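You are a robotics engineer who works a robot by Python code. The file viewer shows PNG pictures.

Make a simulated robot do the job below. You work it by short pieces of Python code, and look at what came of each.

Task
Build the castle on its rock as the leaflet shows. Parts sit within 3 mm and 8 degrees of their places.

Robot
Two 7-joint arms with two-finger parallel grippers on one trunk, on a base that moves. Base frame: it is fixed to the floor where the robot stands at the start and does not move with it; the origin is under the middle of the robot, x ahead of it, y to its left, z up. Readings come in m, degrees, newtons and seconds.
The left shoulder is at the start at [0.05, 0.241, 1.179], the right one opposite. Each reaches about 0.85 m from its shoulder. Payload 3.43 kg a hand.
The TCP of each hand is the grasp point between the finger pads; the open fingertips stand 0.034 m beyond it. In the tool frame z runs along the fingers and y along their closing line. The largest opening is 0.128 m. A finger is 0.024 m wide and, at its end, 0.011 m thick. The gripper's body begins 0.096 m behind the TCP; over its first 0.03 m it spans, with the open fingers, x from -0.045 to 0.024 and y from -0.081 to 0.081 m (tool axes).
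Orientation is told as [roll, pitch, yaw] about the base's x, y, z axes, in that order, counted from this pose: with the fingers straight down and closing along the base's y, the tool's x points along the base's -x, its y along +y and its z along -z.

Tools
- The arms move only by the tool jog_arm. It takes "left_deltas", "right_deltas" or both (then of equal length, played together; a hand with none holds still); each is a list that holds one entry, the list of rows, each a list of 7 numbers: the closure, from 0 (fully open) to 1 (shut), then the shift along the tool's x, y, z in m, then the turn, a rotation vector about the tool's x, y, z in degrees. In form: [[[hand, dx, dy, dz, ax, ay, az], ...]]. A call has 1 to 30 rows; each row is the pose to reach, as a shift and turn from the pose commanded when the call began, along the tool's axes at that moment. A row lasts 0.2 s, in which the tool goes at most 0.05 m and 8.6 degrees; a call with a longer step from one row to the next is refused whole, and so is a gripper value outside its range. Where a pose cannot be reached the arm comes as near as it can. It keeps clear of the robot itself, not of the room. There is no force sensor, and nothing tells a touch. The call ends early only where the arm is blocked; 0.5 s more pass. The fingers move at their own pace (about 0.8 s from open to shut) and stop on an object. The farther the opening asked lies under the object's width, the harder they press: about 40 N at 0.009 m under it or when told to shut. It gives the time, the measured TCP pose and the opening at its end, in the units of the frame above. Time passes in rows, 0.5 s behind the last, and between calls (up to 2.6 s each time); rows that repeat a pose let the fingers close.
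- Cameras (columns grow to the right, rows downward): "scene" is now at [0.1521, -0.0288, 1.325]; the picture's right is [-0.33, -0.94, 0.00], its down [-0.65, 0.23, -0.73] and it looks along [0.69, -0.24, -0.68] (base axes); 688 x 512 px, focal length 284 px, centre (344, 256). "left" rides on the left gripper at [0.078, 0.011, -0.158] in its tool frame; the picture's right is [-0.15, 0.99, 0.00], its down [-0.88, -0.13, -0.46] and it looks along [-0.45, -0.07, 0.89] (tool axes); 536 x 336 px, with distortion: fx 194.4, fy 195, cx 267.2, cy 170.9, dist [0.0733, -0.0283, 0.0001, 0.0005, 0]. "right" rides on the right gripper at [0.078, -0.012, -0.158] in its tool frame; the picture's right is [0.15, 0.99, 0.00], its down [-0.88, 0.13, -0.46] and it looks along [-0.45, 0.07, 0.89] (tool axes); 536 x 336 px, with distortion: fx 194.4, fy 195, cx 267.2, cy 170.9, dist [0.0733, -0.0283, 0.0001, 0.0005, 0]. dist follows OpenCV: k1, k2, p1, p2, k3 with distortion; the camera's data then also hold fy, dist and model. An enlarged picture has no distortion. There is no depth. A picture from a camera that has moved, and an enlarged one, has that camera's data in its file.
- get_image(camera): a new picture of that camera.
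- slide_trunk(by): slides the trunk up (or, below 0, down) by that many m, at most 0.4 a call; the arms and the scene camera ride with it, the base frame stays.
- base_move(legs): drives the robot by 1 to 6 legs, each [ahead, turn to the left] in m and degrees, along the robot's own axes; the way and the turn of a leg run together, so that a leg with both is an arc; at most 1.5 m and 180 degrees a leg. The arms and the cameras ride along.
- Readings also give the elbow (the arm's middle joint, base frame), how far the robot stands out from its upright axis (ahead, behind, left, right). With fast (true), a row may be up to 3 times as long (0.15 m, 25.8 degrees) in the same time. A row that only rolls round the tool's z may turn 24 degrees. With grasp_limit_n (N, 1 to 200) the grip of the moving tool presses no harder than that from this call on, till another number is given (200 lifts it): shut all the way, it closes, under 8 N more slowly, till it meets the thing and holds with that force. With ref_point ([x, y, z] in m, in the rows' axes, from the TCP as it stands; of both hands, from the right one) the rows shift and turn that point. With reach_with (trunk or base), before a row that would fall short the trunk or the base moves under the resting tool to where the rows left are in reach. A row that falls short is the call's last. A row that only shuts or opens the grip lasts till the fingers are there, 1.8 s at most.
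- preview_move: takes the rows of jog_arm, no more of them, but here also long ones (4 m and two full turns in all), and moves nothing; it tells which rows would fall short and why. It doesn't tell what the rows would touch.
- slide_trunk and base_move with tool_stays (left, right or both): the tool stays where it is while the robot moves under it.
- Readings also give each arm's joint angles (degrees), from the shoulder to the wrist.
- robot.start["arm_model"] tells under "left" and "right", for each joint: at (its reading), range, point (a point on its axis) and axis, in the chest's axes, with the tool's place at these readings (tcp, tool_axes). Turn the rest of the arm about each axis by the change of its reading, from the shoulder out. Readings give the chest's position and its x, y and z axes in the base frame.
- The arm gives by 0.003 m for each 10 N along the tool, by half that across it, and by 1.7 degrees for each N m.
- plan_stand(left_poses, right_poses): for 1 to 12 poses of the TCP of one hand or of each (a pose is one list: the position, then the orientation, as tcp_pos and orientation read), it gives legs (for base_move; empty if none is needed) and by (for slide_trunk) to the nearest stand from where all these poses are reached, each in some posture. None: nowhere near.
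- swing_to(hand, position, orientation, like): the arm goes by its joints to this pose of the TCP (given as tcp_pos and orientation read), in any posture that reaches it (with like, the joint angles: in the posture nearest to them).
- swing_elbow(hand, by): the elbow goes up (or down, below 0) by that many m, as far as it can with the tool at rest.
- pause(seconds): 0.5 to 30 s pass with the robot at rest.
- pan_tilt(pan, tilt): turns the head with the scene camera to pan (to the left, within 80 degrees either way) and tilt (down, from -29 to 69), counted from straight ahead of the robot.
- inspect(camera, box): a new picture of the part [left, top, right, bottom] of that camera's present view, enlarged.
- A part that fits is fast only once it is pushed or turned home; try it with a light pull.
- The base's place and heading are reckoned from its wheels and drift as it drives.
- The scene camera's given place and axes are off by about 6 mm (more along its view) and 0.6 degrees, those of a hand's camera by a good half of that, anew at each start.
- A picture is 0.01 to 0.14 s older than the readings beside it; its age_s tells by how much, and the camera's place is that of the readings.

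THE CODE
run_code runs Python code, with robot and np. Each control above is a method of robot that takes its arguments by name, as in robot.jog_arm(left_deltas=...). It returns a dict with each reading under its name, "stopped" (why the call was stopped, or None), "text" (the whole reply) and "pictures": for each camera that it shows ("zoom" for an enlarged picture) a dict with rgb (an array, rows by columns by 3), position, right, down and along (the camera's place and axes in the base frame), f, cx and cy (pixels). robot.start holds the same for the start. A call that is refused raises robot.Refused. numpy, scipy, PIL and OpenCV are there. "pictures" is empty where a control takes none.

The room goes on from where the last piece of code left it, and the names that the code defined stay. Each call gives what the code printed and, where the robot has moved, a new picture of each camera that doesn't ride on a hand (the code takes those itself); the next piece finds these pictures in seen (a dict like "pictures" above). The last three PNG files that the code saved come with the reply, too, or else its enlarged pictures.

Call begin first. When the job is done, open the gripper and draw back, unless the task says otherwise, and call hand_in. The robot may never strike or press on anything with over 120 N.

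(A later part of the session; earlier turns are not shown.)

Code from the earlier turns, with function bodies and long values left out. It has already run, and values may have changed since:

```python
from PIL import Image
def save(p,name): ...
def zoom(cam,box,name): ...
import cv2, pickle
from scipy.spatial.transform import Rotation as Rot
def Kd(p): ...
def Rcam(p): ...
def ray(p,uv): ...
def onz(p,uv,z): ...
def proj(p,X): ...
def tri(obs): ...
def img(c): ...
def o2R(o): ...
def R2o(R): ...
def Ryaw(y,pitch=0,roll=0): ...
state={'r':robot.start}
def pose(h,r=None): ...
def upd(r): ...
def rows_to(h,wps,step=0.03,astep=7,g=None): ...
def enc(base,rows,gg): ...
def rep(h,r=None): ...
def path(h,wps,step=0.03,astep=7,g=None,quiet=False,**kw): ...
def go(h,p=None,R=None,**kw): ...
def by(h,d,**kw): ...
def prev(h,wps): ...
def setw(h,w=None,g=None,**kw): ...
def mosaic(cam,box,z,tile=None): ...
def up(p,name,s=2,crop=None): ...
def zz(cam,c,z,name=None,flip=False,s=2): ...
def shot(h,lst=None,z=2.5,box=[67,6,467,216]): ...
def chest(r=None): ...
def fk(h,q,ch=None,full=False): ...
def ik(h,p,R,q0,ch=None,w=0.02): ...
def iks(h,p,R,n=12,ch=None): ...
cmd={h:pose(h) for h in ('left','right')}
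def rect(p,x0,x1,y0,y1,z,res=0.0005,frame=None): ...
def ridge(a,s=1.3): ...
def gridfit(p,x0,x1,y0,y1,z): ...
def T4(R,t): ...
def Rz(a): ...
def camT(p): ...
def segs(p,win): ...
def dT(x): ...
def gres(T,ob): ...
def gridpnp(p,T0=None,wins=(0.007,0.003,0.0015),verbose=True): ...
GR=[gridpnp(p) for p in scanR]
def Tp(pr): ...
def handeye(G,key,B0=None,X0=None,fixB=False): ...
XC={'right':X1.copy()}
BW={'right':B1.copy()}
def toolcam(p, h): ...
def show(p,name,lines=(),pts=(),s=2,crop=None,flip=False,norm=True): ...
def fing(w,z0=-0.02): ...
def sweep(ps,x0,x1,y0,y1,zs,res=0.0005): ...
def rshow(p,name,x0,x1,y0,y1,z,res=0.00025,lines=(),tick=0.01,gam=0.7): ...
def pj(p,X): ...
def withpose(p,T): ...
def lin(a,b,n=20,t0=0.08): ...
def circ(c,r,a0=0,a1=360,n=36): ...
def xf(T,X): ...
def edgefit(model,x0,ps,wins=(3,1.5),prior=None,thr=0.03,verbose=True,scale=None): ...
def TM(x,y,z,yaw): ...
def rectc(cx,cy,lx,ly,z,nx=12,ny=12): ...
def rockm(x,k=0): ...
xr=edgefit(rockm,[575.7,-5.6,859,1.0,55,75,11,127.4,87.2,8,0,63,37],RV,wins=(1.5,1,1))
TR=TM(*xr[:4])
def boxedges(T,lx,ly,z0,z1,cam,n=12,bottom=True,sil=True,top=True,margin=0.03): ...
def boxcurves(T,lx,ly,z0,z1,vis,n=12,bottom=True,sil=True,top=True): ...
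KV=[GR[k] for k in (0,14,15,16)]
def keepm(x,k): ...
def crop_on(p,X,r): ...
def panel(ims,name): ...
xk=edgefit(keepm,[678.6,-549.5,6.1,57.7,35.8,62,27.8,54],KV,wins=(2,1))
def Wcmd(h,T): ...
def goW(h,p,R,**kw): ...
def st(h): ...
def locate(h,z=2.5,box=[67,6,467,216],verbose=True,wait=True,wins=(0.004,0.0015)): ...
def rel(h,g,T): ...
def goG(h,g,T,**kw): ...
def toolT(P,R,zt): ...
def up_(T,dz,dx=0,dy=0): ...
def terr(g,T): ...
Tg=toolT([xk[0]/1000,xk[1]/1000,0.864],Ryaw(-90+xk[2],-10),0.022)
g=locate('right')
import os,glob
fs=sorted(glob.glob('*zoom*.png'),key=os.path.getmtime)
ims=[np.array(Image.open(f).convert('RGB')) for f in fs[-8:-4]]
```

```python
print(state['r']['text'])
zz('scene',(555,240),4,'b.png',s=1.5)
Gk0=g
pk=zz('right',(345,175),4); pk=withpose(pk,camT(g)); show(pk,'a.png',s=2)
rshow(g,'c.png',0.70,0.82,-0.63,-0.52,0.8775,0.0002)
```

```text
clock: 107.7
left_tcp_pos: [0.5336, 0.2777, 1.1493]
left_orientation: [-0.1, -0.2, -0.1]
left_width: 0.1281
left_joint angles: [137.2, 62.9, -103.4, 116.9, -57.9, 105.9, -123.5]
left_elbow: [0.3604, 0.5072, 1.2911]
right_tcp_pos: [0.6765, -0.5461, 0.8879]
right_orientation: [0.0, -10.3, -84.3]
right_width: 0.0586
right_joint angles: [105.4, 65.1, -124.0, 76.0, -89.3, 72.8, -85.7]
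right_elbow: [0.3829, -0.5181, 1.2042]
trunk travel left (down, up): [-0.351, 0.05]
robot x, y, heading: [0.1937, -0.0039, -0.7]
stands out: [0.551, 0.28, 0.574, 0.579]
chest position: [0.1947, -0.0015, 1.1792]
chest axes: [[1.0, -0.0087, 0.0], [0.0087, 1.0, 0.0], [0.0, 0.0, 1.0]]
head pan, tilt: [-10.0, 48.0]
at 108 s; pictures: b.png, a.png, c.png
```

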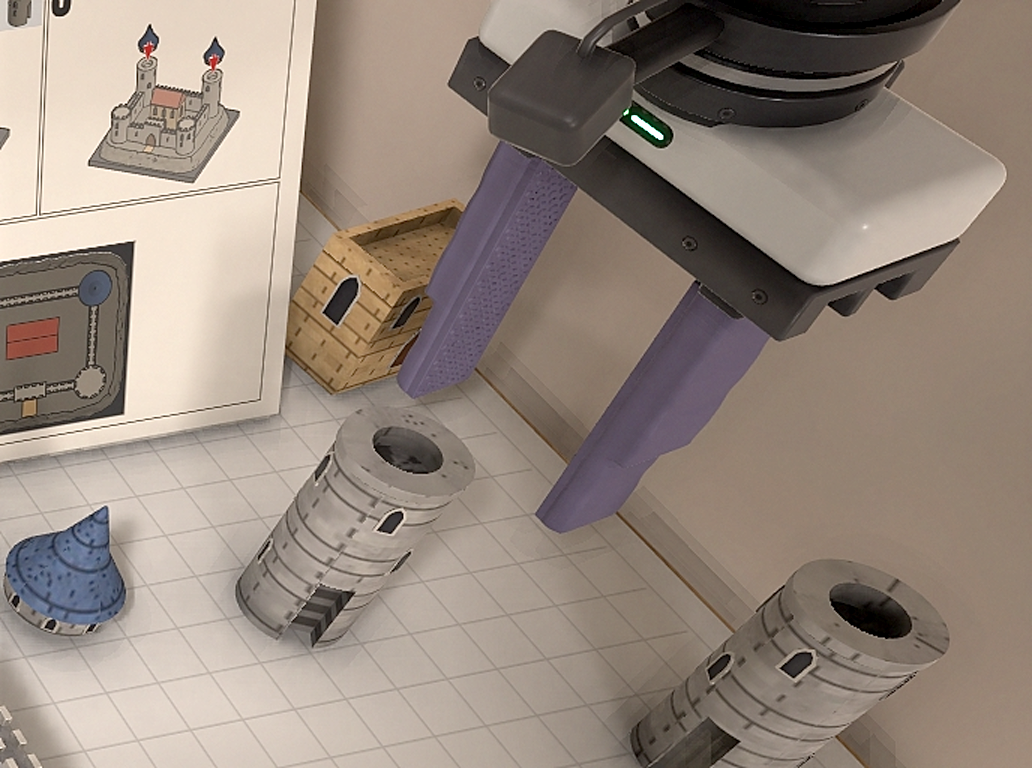

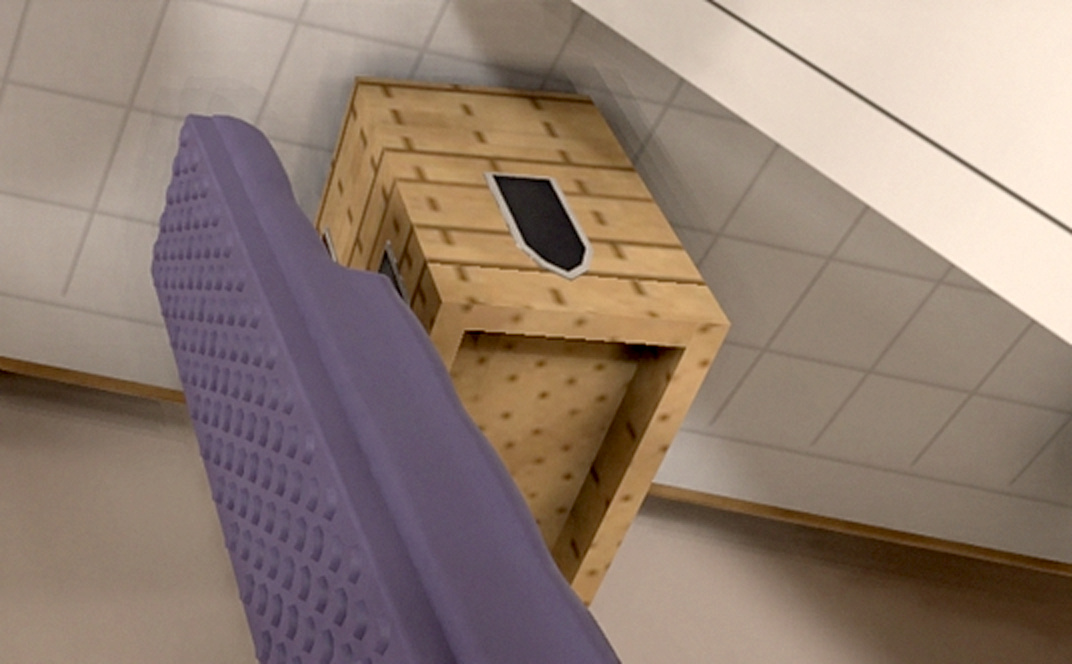

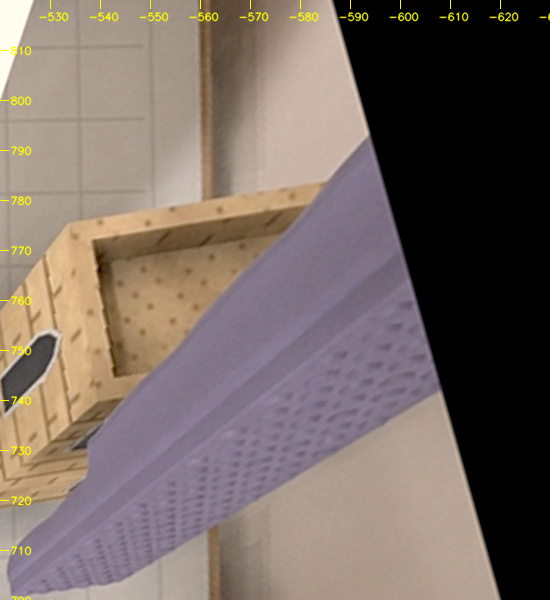

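```python
LOG=[]
_loc=locate
def locate(h,**kw):
    g=_loc(h,**kw); LOG.append(g); return g
by('right',(0,0,0.06),step=0.02)
goW('right',(0.72,-0.535,0.98),Ryaw(-88,-5),step=0.02); st('right')
g=locate('right'); save(g,'a.png')
show(LOG[-1],'b.png',crop=(560,150,1000,525),s=2.5)
```

```text
right t=108.7 pos=[ 0.6783 -0.5452  0.9479] ori=[0.1, -10.3, -84.3] w=0.0586 err_mm=[1.1 1.9 0.1] aerr=[-0.3 -0.1 -0.1] stop=None
right t=109.7 pos=[ 0.717  -0.533   0.9818] ori=[0.1, -5.1, -87.7] w=0.0586 err_mm=[-0.6  3.4 -0.4] aerr=[-0.1 -0.1  0.4] stop=None
q [109.7, 57.2, -117.1, 61.0, -80.9, 86.0, -91.5] elbow [0.416, -0.4972, 1.2361] out [0.592, 0.28, 0.574, 0.565]
n=191 inl=191 rms=0.024 shift=[-0.  -1.6  0.7] rot=[0.15 0.03 0.16] sd=[0.02 0.04 0.02]
tool W [ 719.4788 -533.0263  980.0455] [  0.0732  -5.1355 -87.7748]
at 110 s; pictures: scene, a.png, b.png
```

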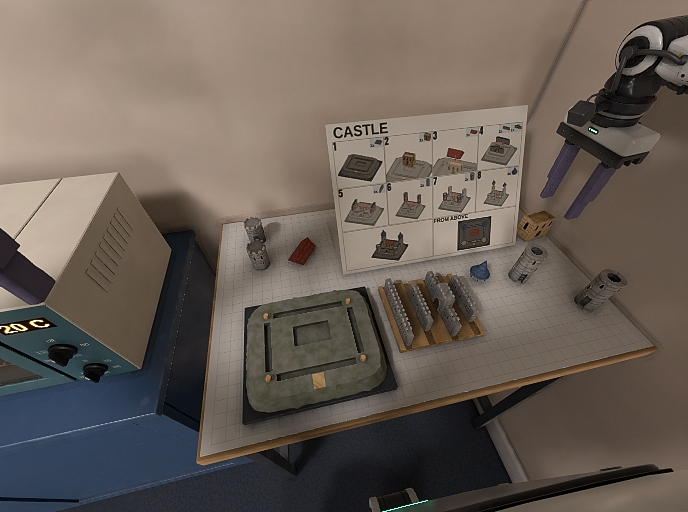

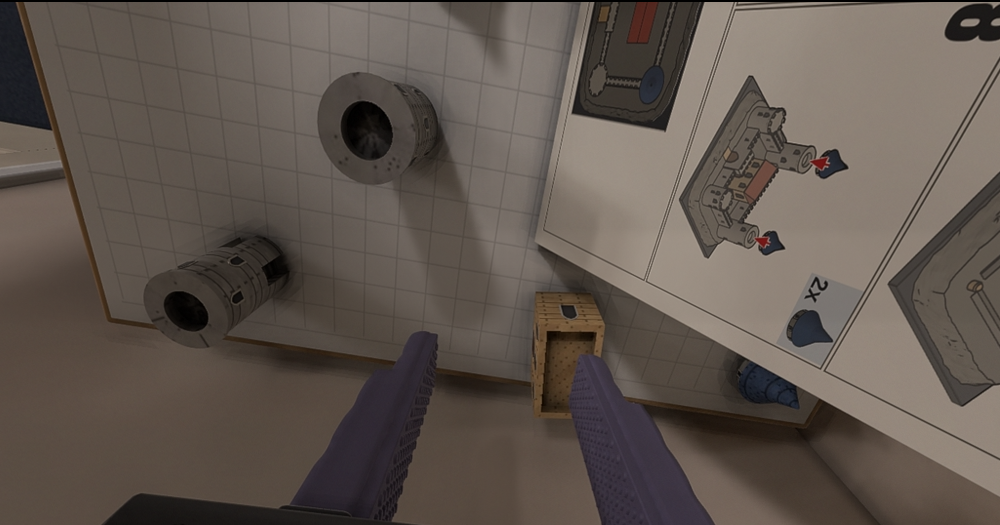

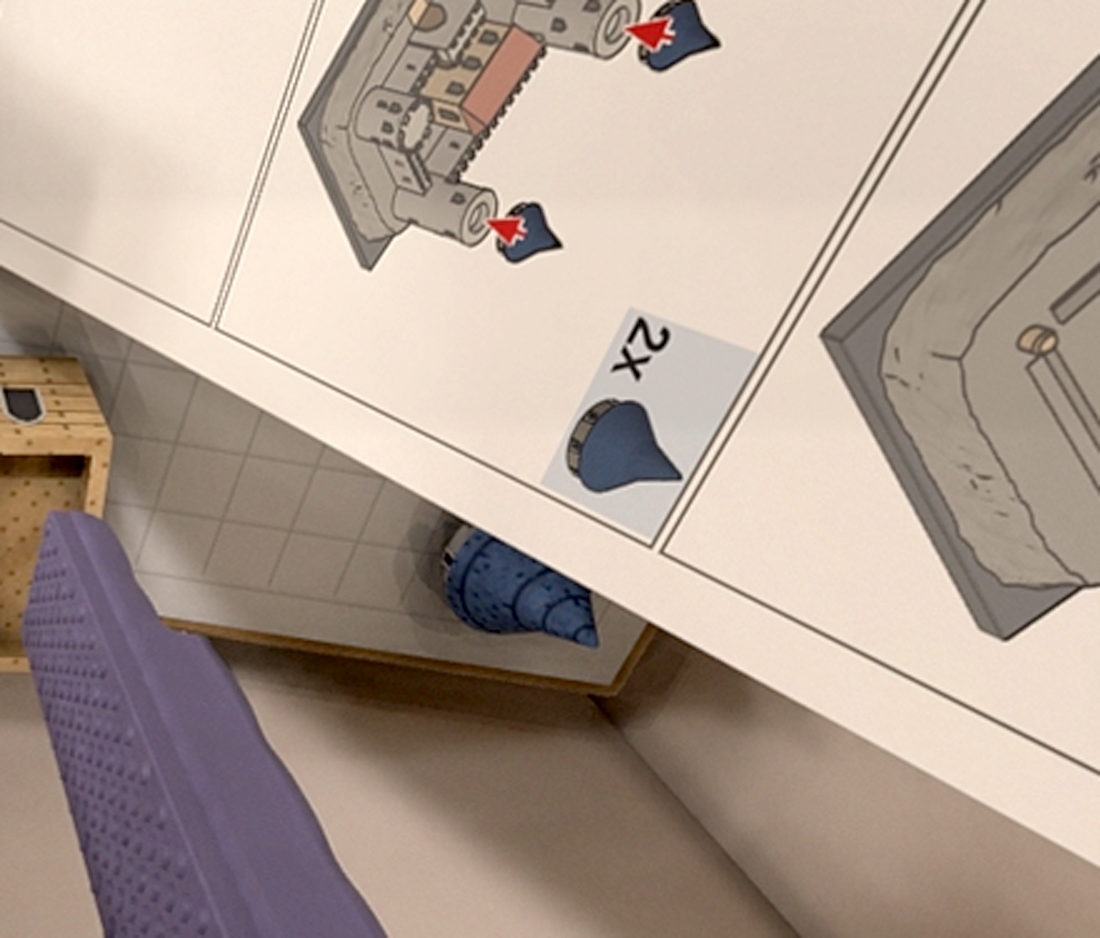

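```python
def fitkeep(ps,x0,z=820,wins=(4,2,1)):
    vis=[boxedges(TM(x0[0],x0[1],z,x0[2]),36,62,0,55,p['position'])[1] for p in ps]
    def m(x,k):
        T=TM(x[0],x[1],z,x[2]); return boxcurves(T,35.9,62,0,57.5,vis[k])+[xf(T,c/1000) for c in rectc(0,0,27.8,53.8,57.5)]
    x=edgefit(m,x0,ps,wins=wins); return x,m
xk2,m=fitkeep([g,Gk0],[762,-567,9])
panel([show(p,None,m(xk2,k),crop=crop_on(p,[0.762,-0.567,0.85],110),s=3) for k,p in enumerate([g,Gk0])],'a.png')
print('leaflet BR',tri([(g,(536,242)),(GR[16],(624,319)),(Gk0,(972/1.5,425/1.5))]))
print('leaflet frame pt',tri([(g,(560+657/2.5,150+548/2.5)),(GR[16],(760+560/4,380+160/4))]))
print('cone2 tip',tri([(g,(560+597/2.5,150+647/2.5)),(GR[16],(760+382/4,380+268/4)),(Gk0,(1458/1.5,790/1.5))]))
o1,v1=ray(g,(560+800/2.5,150+936/2.5)); o2,v2=ray(GR[16],(760+600/4,380+578/4))
t=np.linalg.solve(np.c_[v1[:2],-v2[:2]],(o2-o1)[:2]); print('room corner',o1+v1*t[0])
```

```text
n 157 of 240 inl 137 med 0.29 x [ 762.61 -567.07    8.97] sd [0.04 0.04 0.12]
leaflet BR (array([ 0.7328, -0.5081,  0.8272]), array([0.0005, 0.0004, 0.0002]))
leaflet frame pt (array([ 0.8231, -0.4972,  0.9831]), array([0.0001, 0.0001]))
cone2 tip (array([ 0.9085, -0.5642,  0.8766]), array([0.0001, 0.0001, 0.0001]))
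room corner [ 0.9953 -0.6313  0.8921]
at 110 s; pictures: a.png
```

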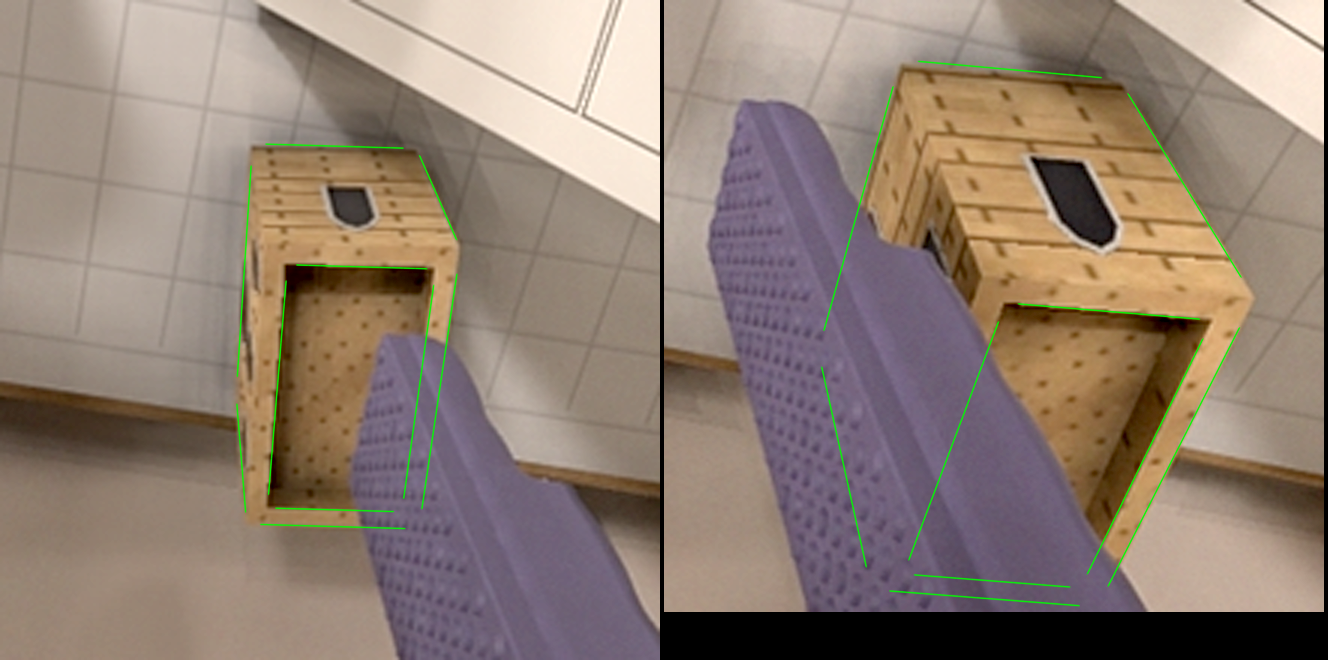

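```python
Tg=toolT([xk2[0]/1000,xk2[1]/1000,0.864],Ryaw(-84,-5),0.022)
goG('right',g,up_(Tg,0.07),step=0.015)
goG('right',g,up_(Tg,0.04),step=0.01); st('right')
g=locate('right'); terr(g,up_(Tg,0.04)); show(g,'a.png',m(xk2,0),s=1.2)
```

```text
right t=111.4 pos=[ 0.7603 -0.568   0.9574] ori=[0.2, -4.6, -84.5] w=0.0586 err_mm=[ 0.   0.7 -0.5] aerr=[ 0.3 -0.2 -0.2] stop=None
right t=112.3 pos=[ 0.7614 -0.569   0.9287] ori=[0.2, -4.9, -84.5] w=0.0586 err_mm=[ 1.2 -0.3  0.8] aerr=[-0.  -0.3 -0.2] stop=None
q [95.3, 44.6, -113.6, 31.3, -75.5, 81.2, -110.7] elbow [0.4753, -0.4511, 1.194] out [0.635, 0.28, 0.574, 0.6]
n=120 inl=118 rms=0.022 shift=[-1.3 -0.1 -0.1] rot=[ 0.05 -0.03 -0.02] sd=[0.02 0.04 0.02]
tool W [ 762.5073 -567.3642  926.5349] [  0.2318  -4.846  -84.3557]
tool err mm [ 0.1  -2.21  0.62] deg [ 0.18 -0.21 -0.34]
at 113 s; pictures: scene, a.png
```

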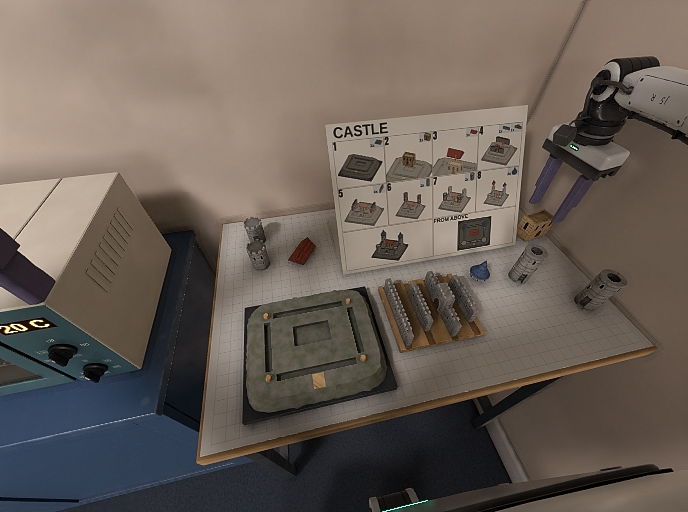

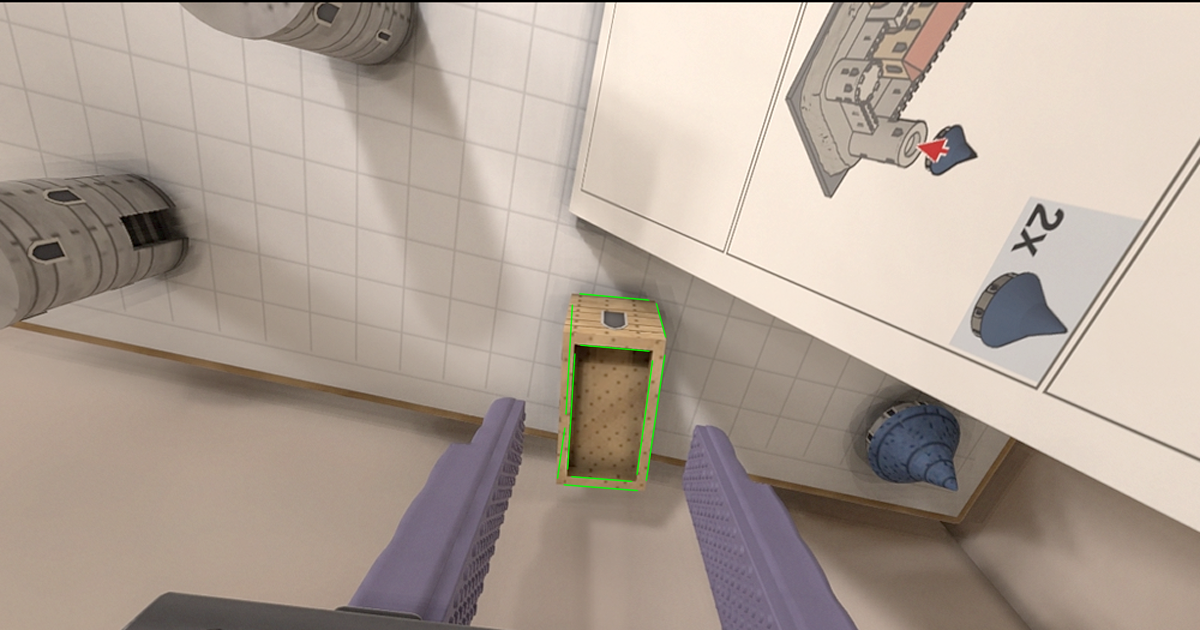

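```python
prev('right',[rel('right',g,Tg)])
goG('right',g,Tg,step=0.01); st('right')
g=locate('right'); terr(g,Tg); show(g,'a.png',m(xk2,0),s=1.2)
```

```text
every row is in reach
right t=114.2 pos=[ 0.7598 -0.5663  0.8872] ori=[-0.4, -4.7, -84.0] w=0.0586 err_mm=[-0.1  0.2 -0.1] aerr=[ 0.3  0.1 -0.1] stop=None
q [90.0, 43.2, -112.6, 28.8, -74.5, 77.9, -111.9] elbow [0.4818, -0.4472, 1.1719] out [0.636, 0.28, 0.574, 0.598]
n=103 inl=103 rms=0.019 shift=[-0.8 -0.6  0.9] rot=[ 0.09 -0.08  0.13] sd=[0.02 0.03 0.01]
tool W [ 761.9068 -564.8599  885.9263] [ -0.313   -4.7038 -83.8129]
tool err mm [-0.5   0.3   0.01] deg [0.26 0.34 0.16]
at 115 s; pictures: scene, a.png
```

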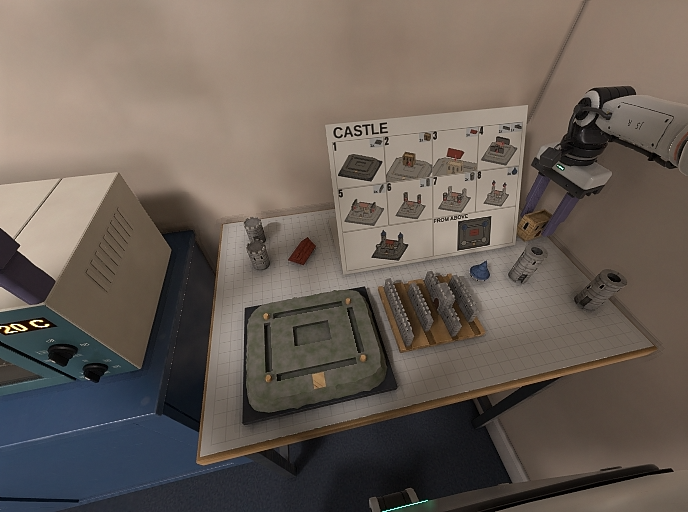

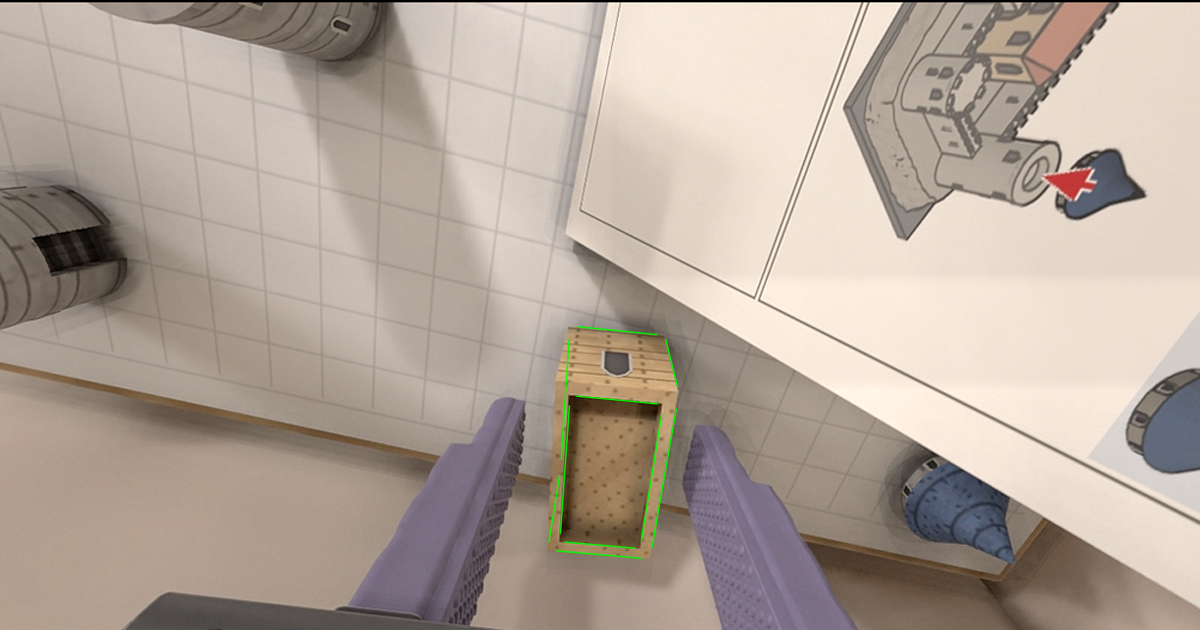

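```python
setw('right',g=1.0,grasp_limit_n=15)
g=locate('right'); 
def zloc(h,g,c,z=6):
    p=zz(h,c,z); return withpose(p,camT(g))
def camuv(h,X_cam_or_W,g):
    Y=(np.array(X_cam_or_W)-g['position'])@Rcam(g)
    return cv2.projectPoints(Y[None],np.zeros(3),np.zeros(3),np.array([[194.4,0,267.2],[0,195,170.9],[0,0,1]]),np.array([0.0733,-0.0283,0.0001,0.0005,0]))[0][0,0]
pz=zloc('right',g,camuv('right',[0.762,-0.563,0.862],g),3.8)
xk3,m=fitkeep([pz],[762,-567,6.2],wins=(6,3,1.5))
show(pz,'a.png',m(xk3,0),s=3)
```

```text
right t=117.0 pos=[ 0.7597 -0.5657  0.8873] ori=[-0.3, -4.9, -83.8] w=0.0358 err_mm=[-0.2  0.8 -0. ] aerr=[0.1 0.  0.1] stop=None
n=103 inl=103 rms=0.020 shift=[-0.6 -0.1  1.2] rot=[ 0.01  0.04 -0.05] sd=[0.02 0.03 0.01]
tool W [ 761.3928 -564.3077  886.2292] [ -0.2385  -4.8754 -83.7873]
n 117 of 120 inl 74 med 0.48 x [ 761.74 -567.33    6.27] sd [0.02 0.03 0.08]
at 118 s; pictures: scene, a.png
```

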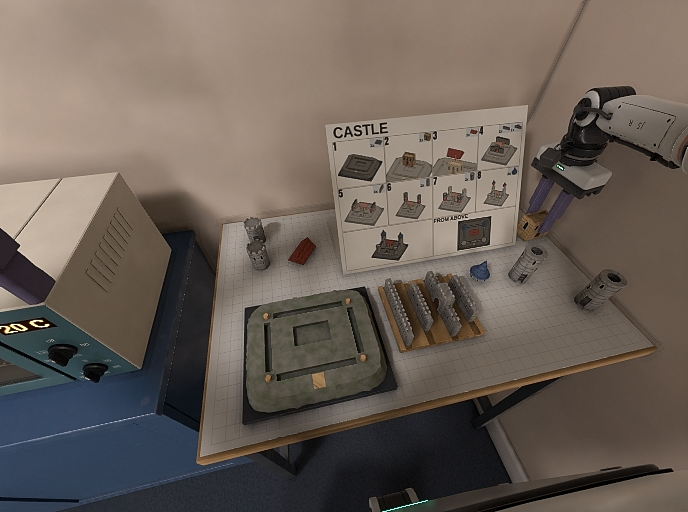

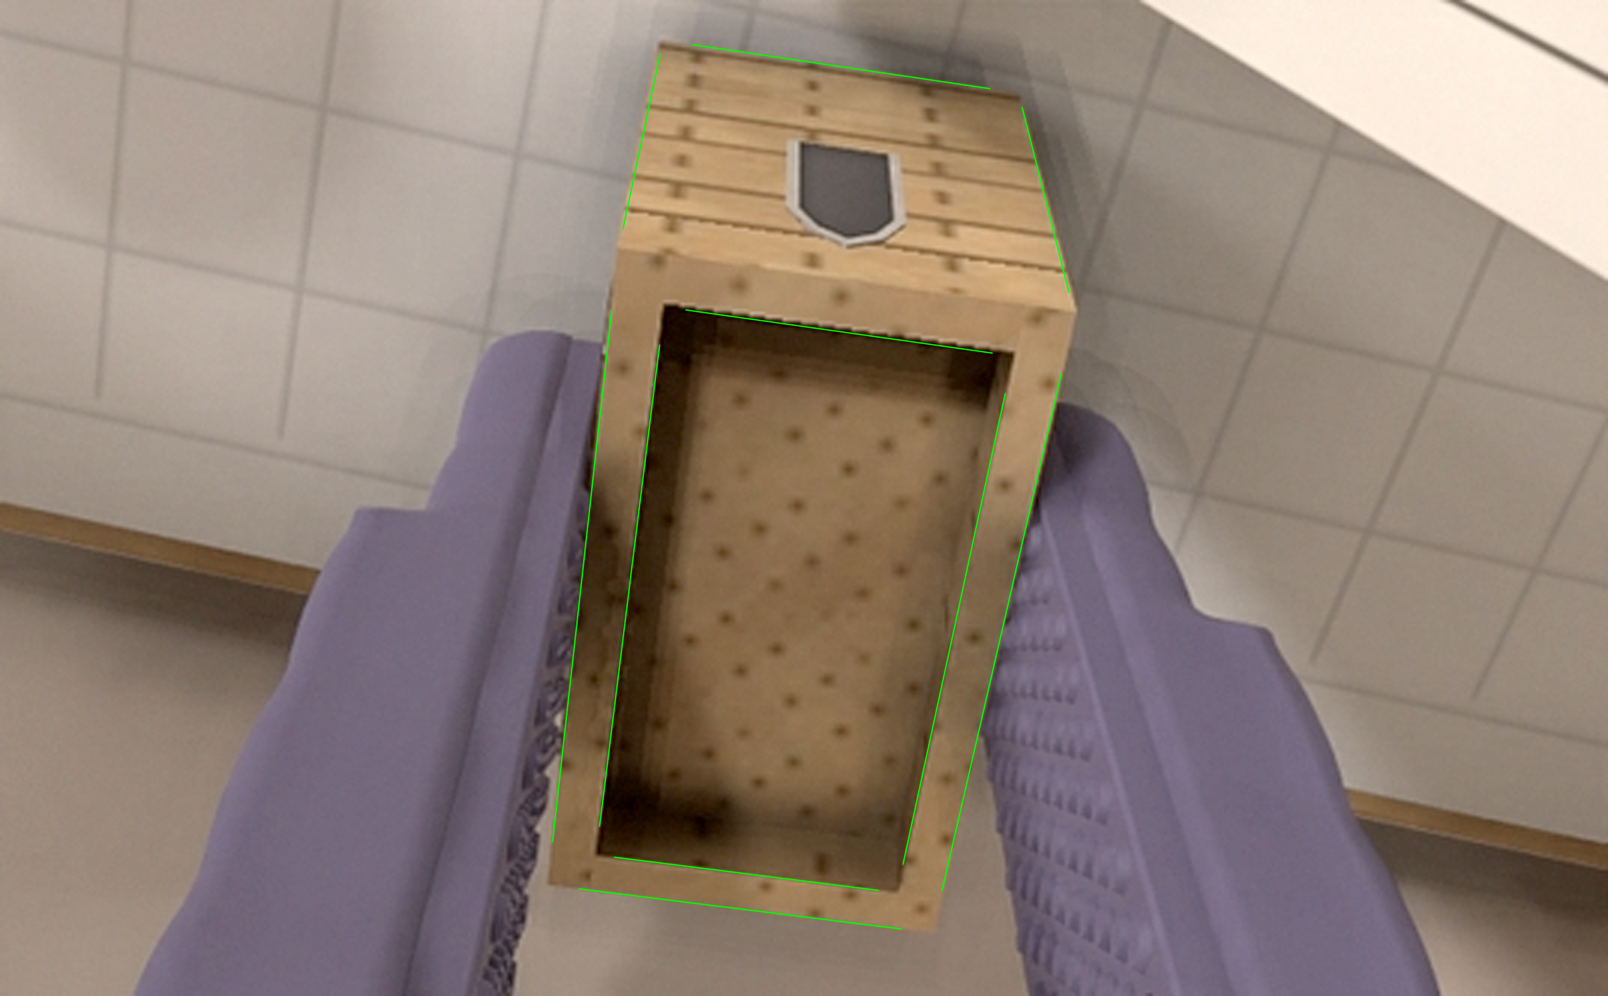

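```python
HK=np.linalg.inv(g['tool'])@TM(xk3[0],xk3[1],820,xk3[2]); print(HK[:3,3]*1000,R2o(HK[:3,:3].T))
cK=camuv('right',[0.762,-0.563,0.862],g)
by('right',(0,0,0.04),step=0.01)
def mmT(x): return T4(Rot.from_rotvec(np.radians(x[3:6])).as_matrix(),np.array(x[:3])/1000)
def fitheld(ps,H0,curves,wins=(4,2,1),pt=1.0,pr=1.0,piv=0.03,extra=(),verbose=True):
    """ps: pictures posed in the tool frame; curves(T,k,extra)->list. returns the refined part pose"""
    C=T4(np.eye(3),[0,0,piv]); Ci=np.linalg.inv(C); ne=len(extra)
    def m(x,k): return curves(H0@C@mmT(x)@Ci,k,x[6:])
    x=edgefit(m,np.r_[np.zeros(6),[e[0] for e in extra]],ps,wins=wins,prior=lambda x:np.r_[x[:3]*0.3/pt,x[3:6]*0.3/pr,[(x[6+i]-extra[i][0])*0.3/extra[i][1] for i in range(ne)]],verbose=verbose)
    return H0@C@mmT(x)@Ci,x,m
def vis_of(T,lx,ly,p): return boxedges(T,lx,ly,0,1,p['position'])[1]
def keepc(H0,ps):
    vis=[vis_of(H0,36,62,p) for p in ps]
    return lambda T,k,e: boxcurves(T,36,62,0,e[0] if len(e) else 58,vis[k],n=20)+[xf(T,c/1000) for c in rectc(0,0,28,54,e[0] if len(e) else 58,20,20)]
p0=toolcam(pz,'right'); p1=toolcam(zz('right',cK,3.8),'right')
H0,x,m=fitheld([p0],HK,keepc(HK,[p0]),extra=[(58,0.5)],pt=0.3,pr=0.3)
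H1,x,m=fitheld([p1],HK,keepc(HK,[p1]),extra=[(58,0.5)],pt=0.3,pr=0.3)
show(p1,'a.png',m(x,0),s=3)
```

```text
[ 2.6012  0.2969 66.2472] [ -0.2385  -4.8754 -90.0605]
right t=118.9 pos=[ 0.7617 -0.5654  0.9266] ori=[-0.3, -4.9, -83.8] w=0.0358 err_mm=[ 1.8  1.1 -0.7] aerr=[0.1 0.  0.1] stop=None
n 196 of 200 inl 190 med 0.16 x [-0.09  0.5   4.94  0.19  0.18  0.06 53.14] sd [0.02 0.05 0.25 0.06 0.06 0.05 0.2 ]
n 201 of 200 inl 190 med 0.16 x [-0.07  0.42  2.77  0.13  0.17  0.06 55.18] sd [0.02 0.05 0.25 0.06 0.06 0.04 0.2 ]
at 119 s; pictures: scene, a.png
```

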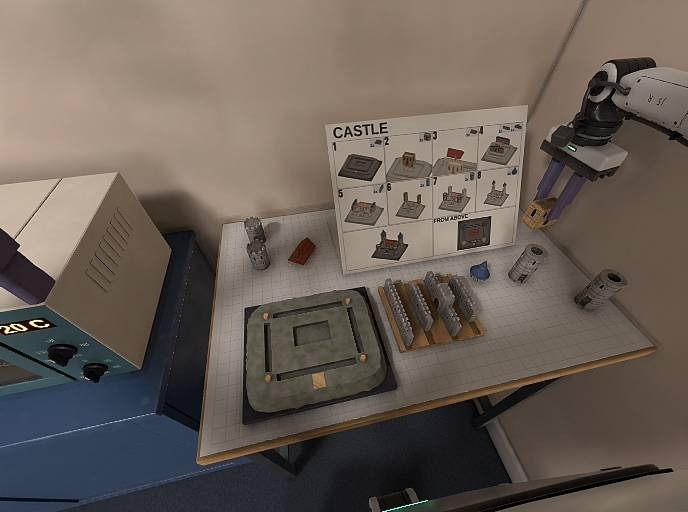

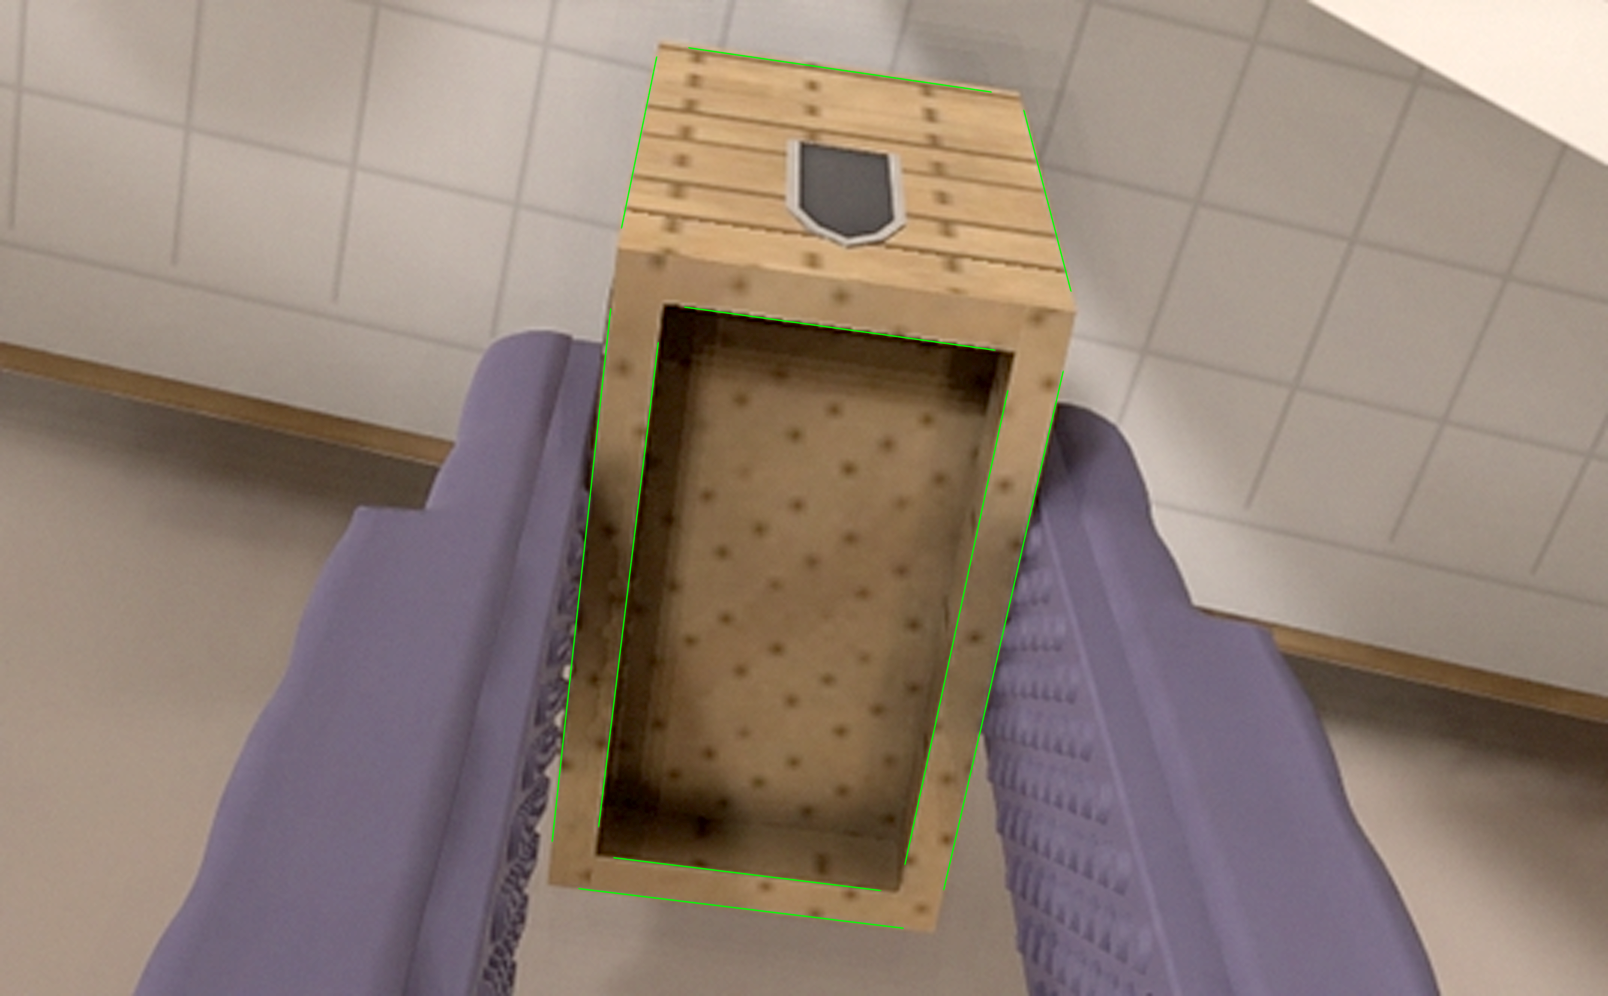

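```python
HK=HK@mmT([-0.05,0.42,0,0.05,0.1,0.05])
Tk=TR@TM(8,0,0,0)           # keep's foot at the rim of its pocket
Tt=Tk@np.linalg.inv(HK); print(Tt[:3,3],R2o(Tt[:3,:3]))
p0_,R0_=cmd['right']
path('right',[(p0_+[-0.02,0.005,0.05],R0_),(p0_+[-0.06,0.02,0.10],R0_),(np.array([0.66,-0.42,1.03]),R0_),(np.array([0.60,-0.1,1.03]),Tt[:3,:3])])
goW('right',up_(Tt,0.03)[:3,3],Tt[:3,:3],step=0.02); st('right')
g=locate('right'); terr(g,up_(Tt,0.03))
show(g,'a.png',rockm(xr)+keepc(HK,[p1])(g['tool']@HK,0,[]),s=1.5)
zz('scene',(312,320),5,'b.png',s=1.5)
```

```text
[ 0.5835 -0.003   0.9263] [ -0.1381  -4.9252 -89.1184]
right t=124.1 pos=[ 0.6001 -0.0986  1.033 ] ori=[0.0, -5.0, -89.1] w=0.0358 err_mm=[0.1 1.4 3. ] aerr=[-0.1 -0.1  0. ] stop=None
right t=126.0 pos=[ 0.5808 -0.0048  0.959 ] ori=[0.0, -4.9, -89.2] w=0.0358 err_mm=[-0.9 -0.5  0.6] aerr=[ 0.  -0.1 -0. ] stop=None
q [111.4, 7.3, -110.0, 99.4, -71.3, 75.6, -6.2] elbow [0.5361, -0.2688, 1.2895] out [0.451, 0.28, 0.574, 0.319]
n=201 inl=197 rms=0.042 shift=[ 0.6  0.2 -0.6] rot=[-0.   -0.01  0.07] sd=[0.03 0.04 0.01]
tool W [583.3115  -3.4471 956.5266] [  0.011   -4.8897 -89.0693]
tool err mm [-0.21 -0.48  0.27] deg [ 0.04 -0.15  0.06]
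at 126 s; pictures: scene, a.png, b.png
```

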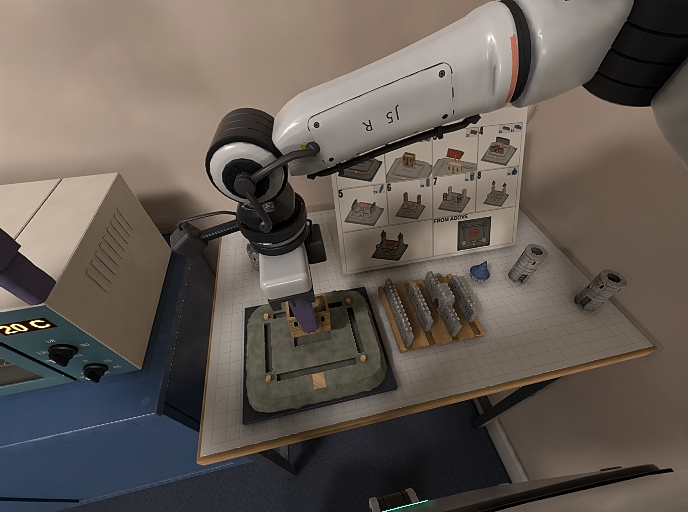

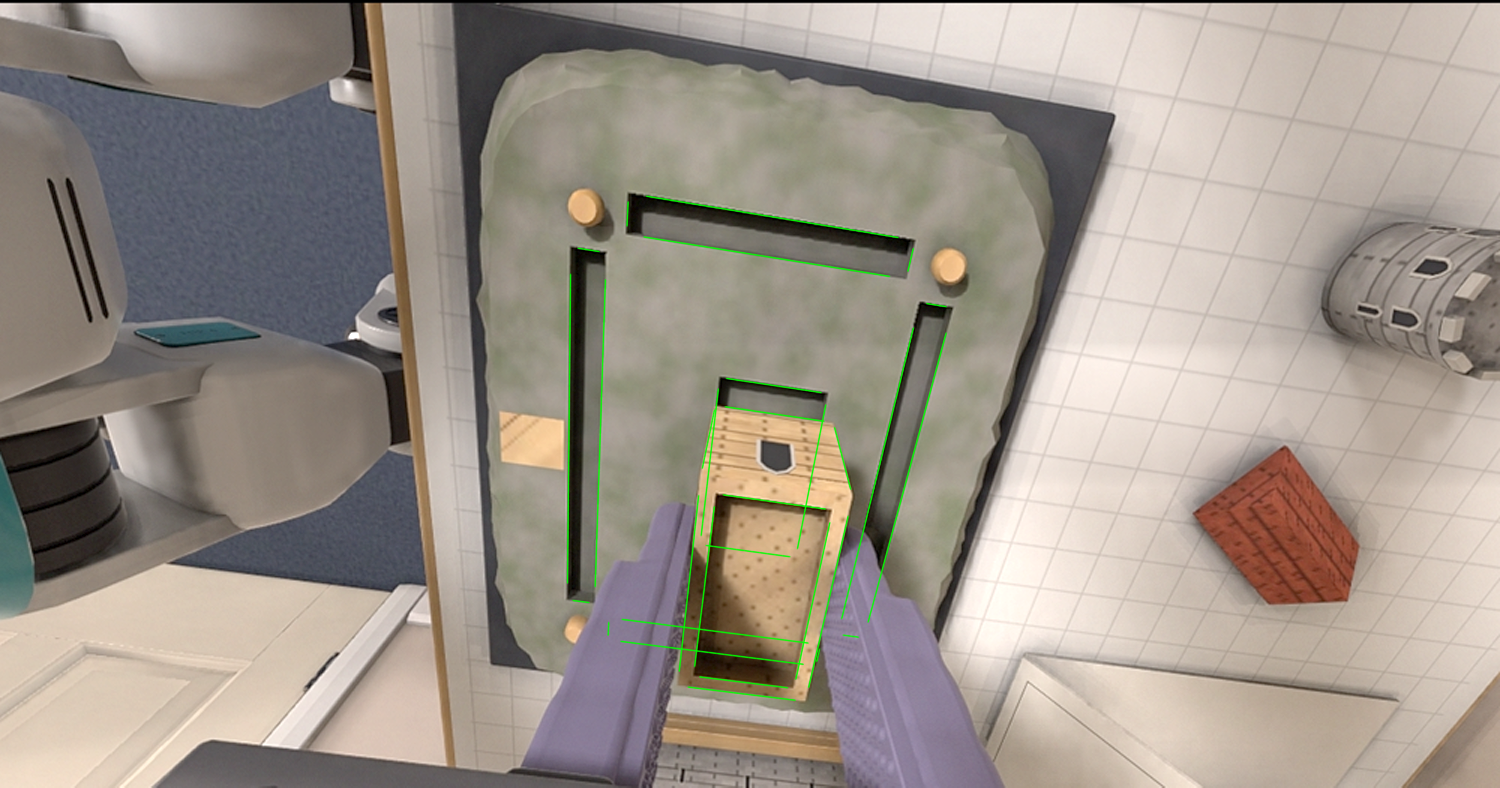

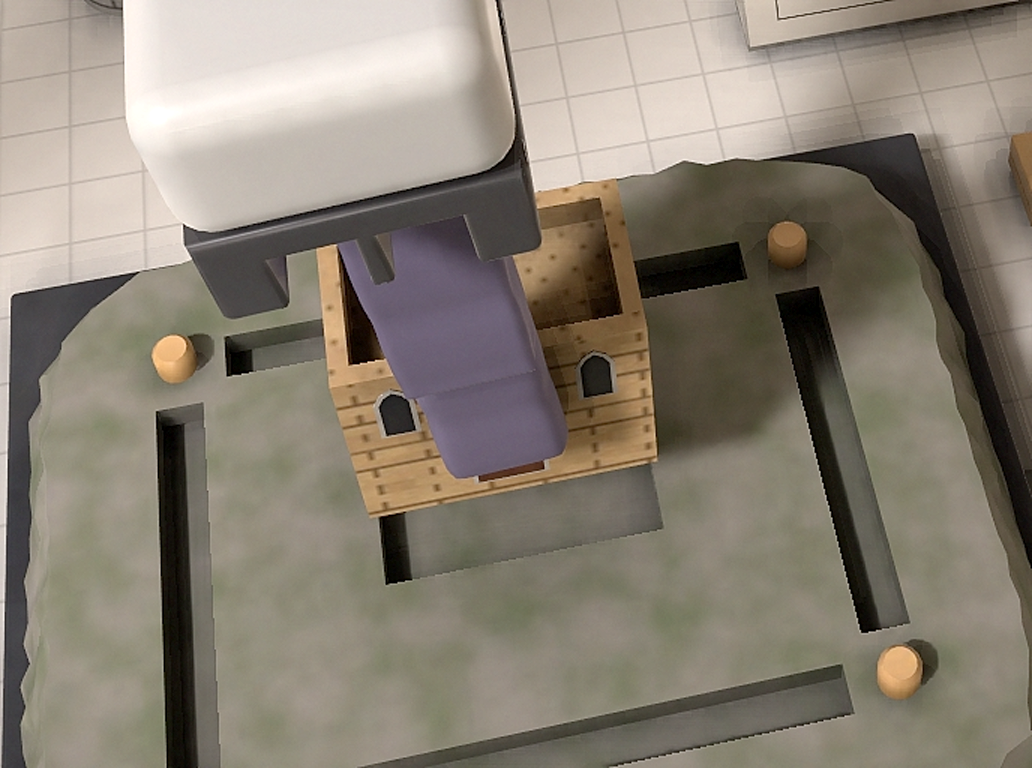

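```python
print('pocket floor',sweep([GR[k] for k in (1,2,3,4,8,9)],0.575,0.597,-0.028,0.012,np.arange(0.840,0.861,0.00025)))
def perr(g,H,T,say=True):
    P=g['tool']@H; D=np.linalg.inv(T)@P; e=D[:3,3]*1000; a=np.degrees(Rot.from_matrix(D[:3,:3]).as_rotvec())
    if say: print('part err mm',np.round(e,2),'deg',np.round(a,2))
    return e,a
def hover(h,g,H,T,dz,n=4,tol=0.2,atol=0.25,step=0.008,gain=1.0):
    for i in range(n):
        goG(h,g,up_(T,dz)@np.linalg.inv(H),step=step,quiet=True)
        g=locate(h,verbose=False); e,a=perr(g,H,T)
        if np.abs(e[:2]).max()<tol and abs(a[2])<atol and abs(e[2]-dz*1000)<0.6 and np.abs(a[:2]).max()<0.4: break
    return g
g=hover('right',g,HK,Tk,0.008,n=1)
g=hover('right',g,HK,Tk,0.002)
pz=zloc('right',g,cK+[0,-8],5); show(pz,'a.png',rockm(xr)+keepc(HK,[p1])(g['tool']@HK,0,[]),s=2.5)
zz('scene',(312,325),6,'b.png',s=1.5)
```

```text
pocket floor (np.float64(0.8519999999999986), np.float32(0.93324816))
part err mm [0.42 0.64 6.48] deg [ 0.04 -0.15  0.07]
part err mm [-0.07  0.71  2.03] deg [0.15 0.34 0.07]
part err mm [ 0.   -0.6   2.51] deg [-0.45 -0.05  0.07]
part err mm [0.31 0.67 2.01] deg [ 0.05 -0.14 -0.42]
part err mm [ 0.16 -0.35  1.49] deg [ 0.05 -0.12  0.06]
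at 132 s; pictures: scene, a.png, b.png
```

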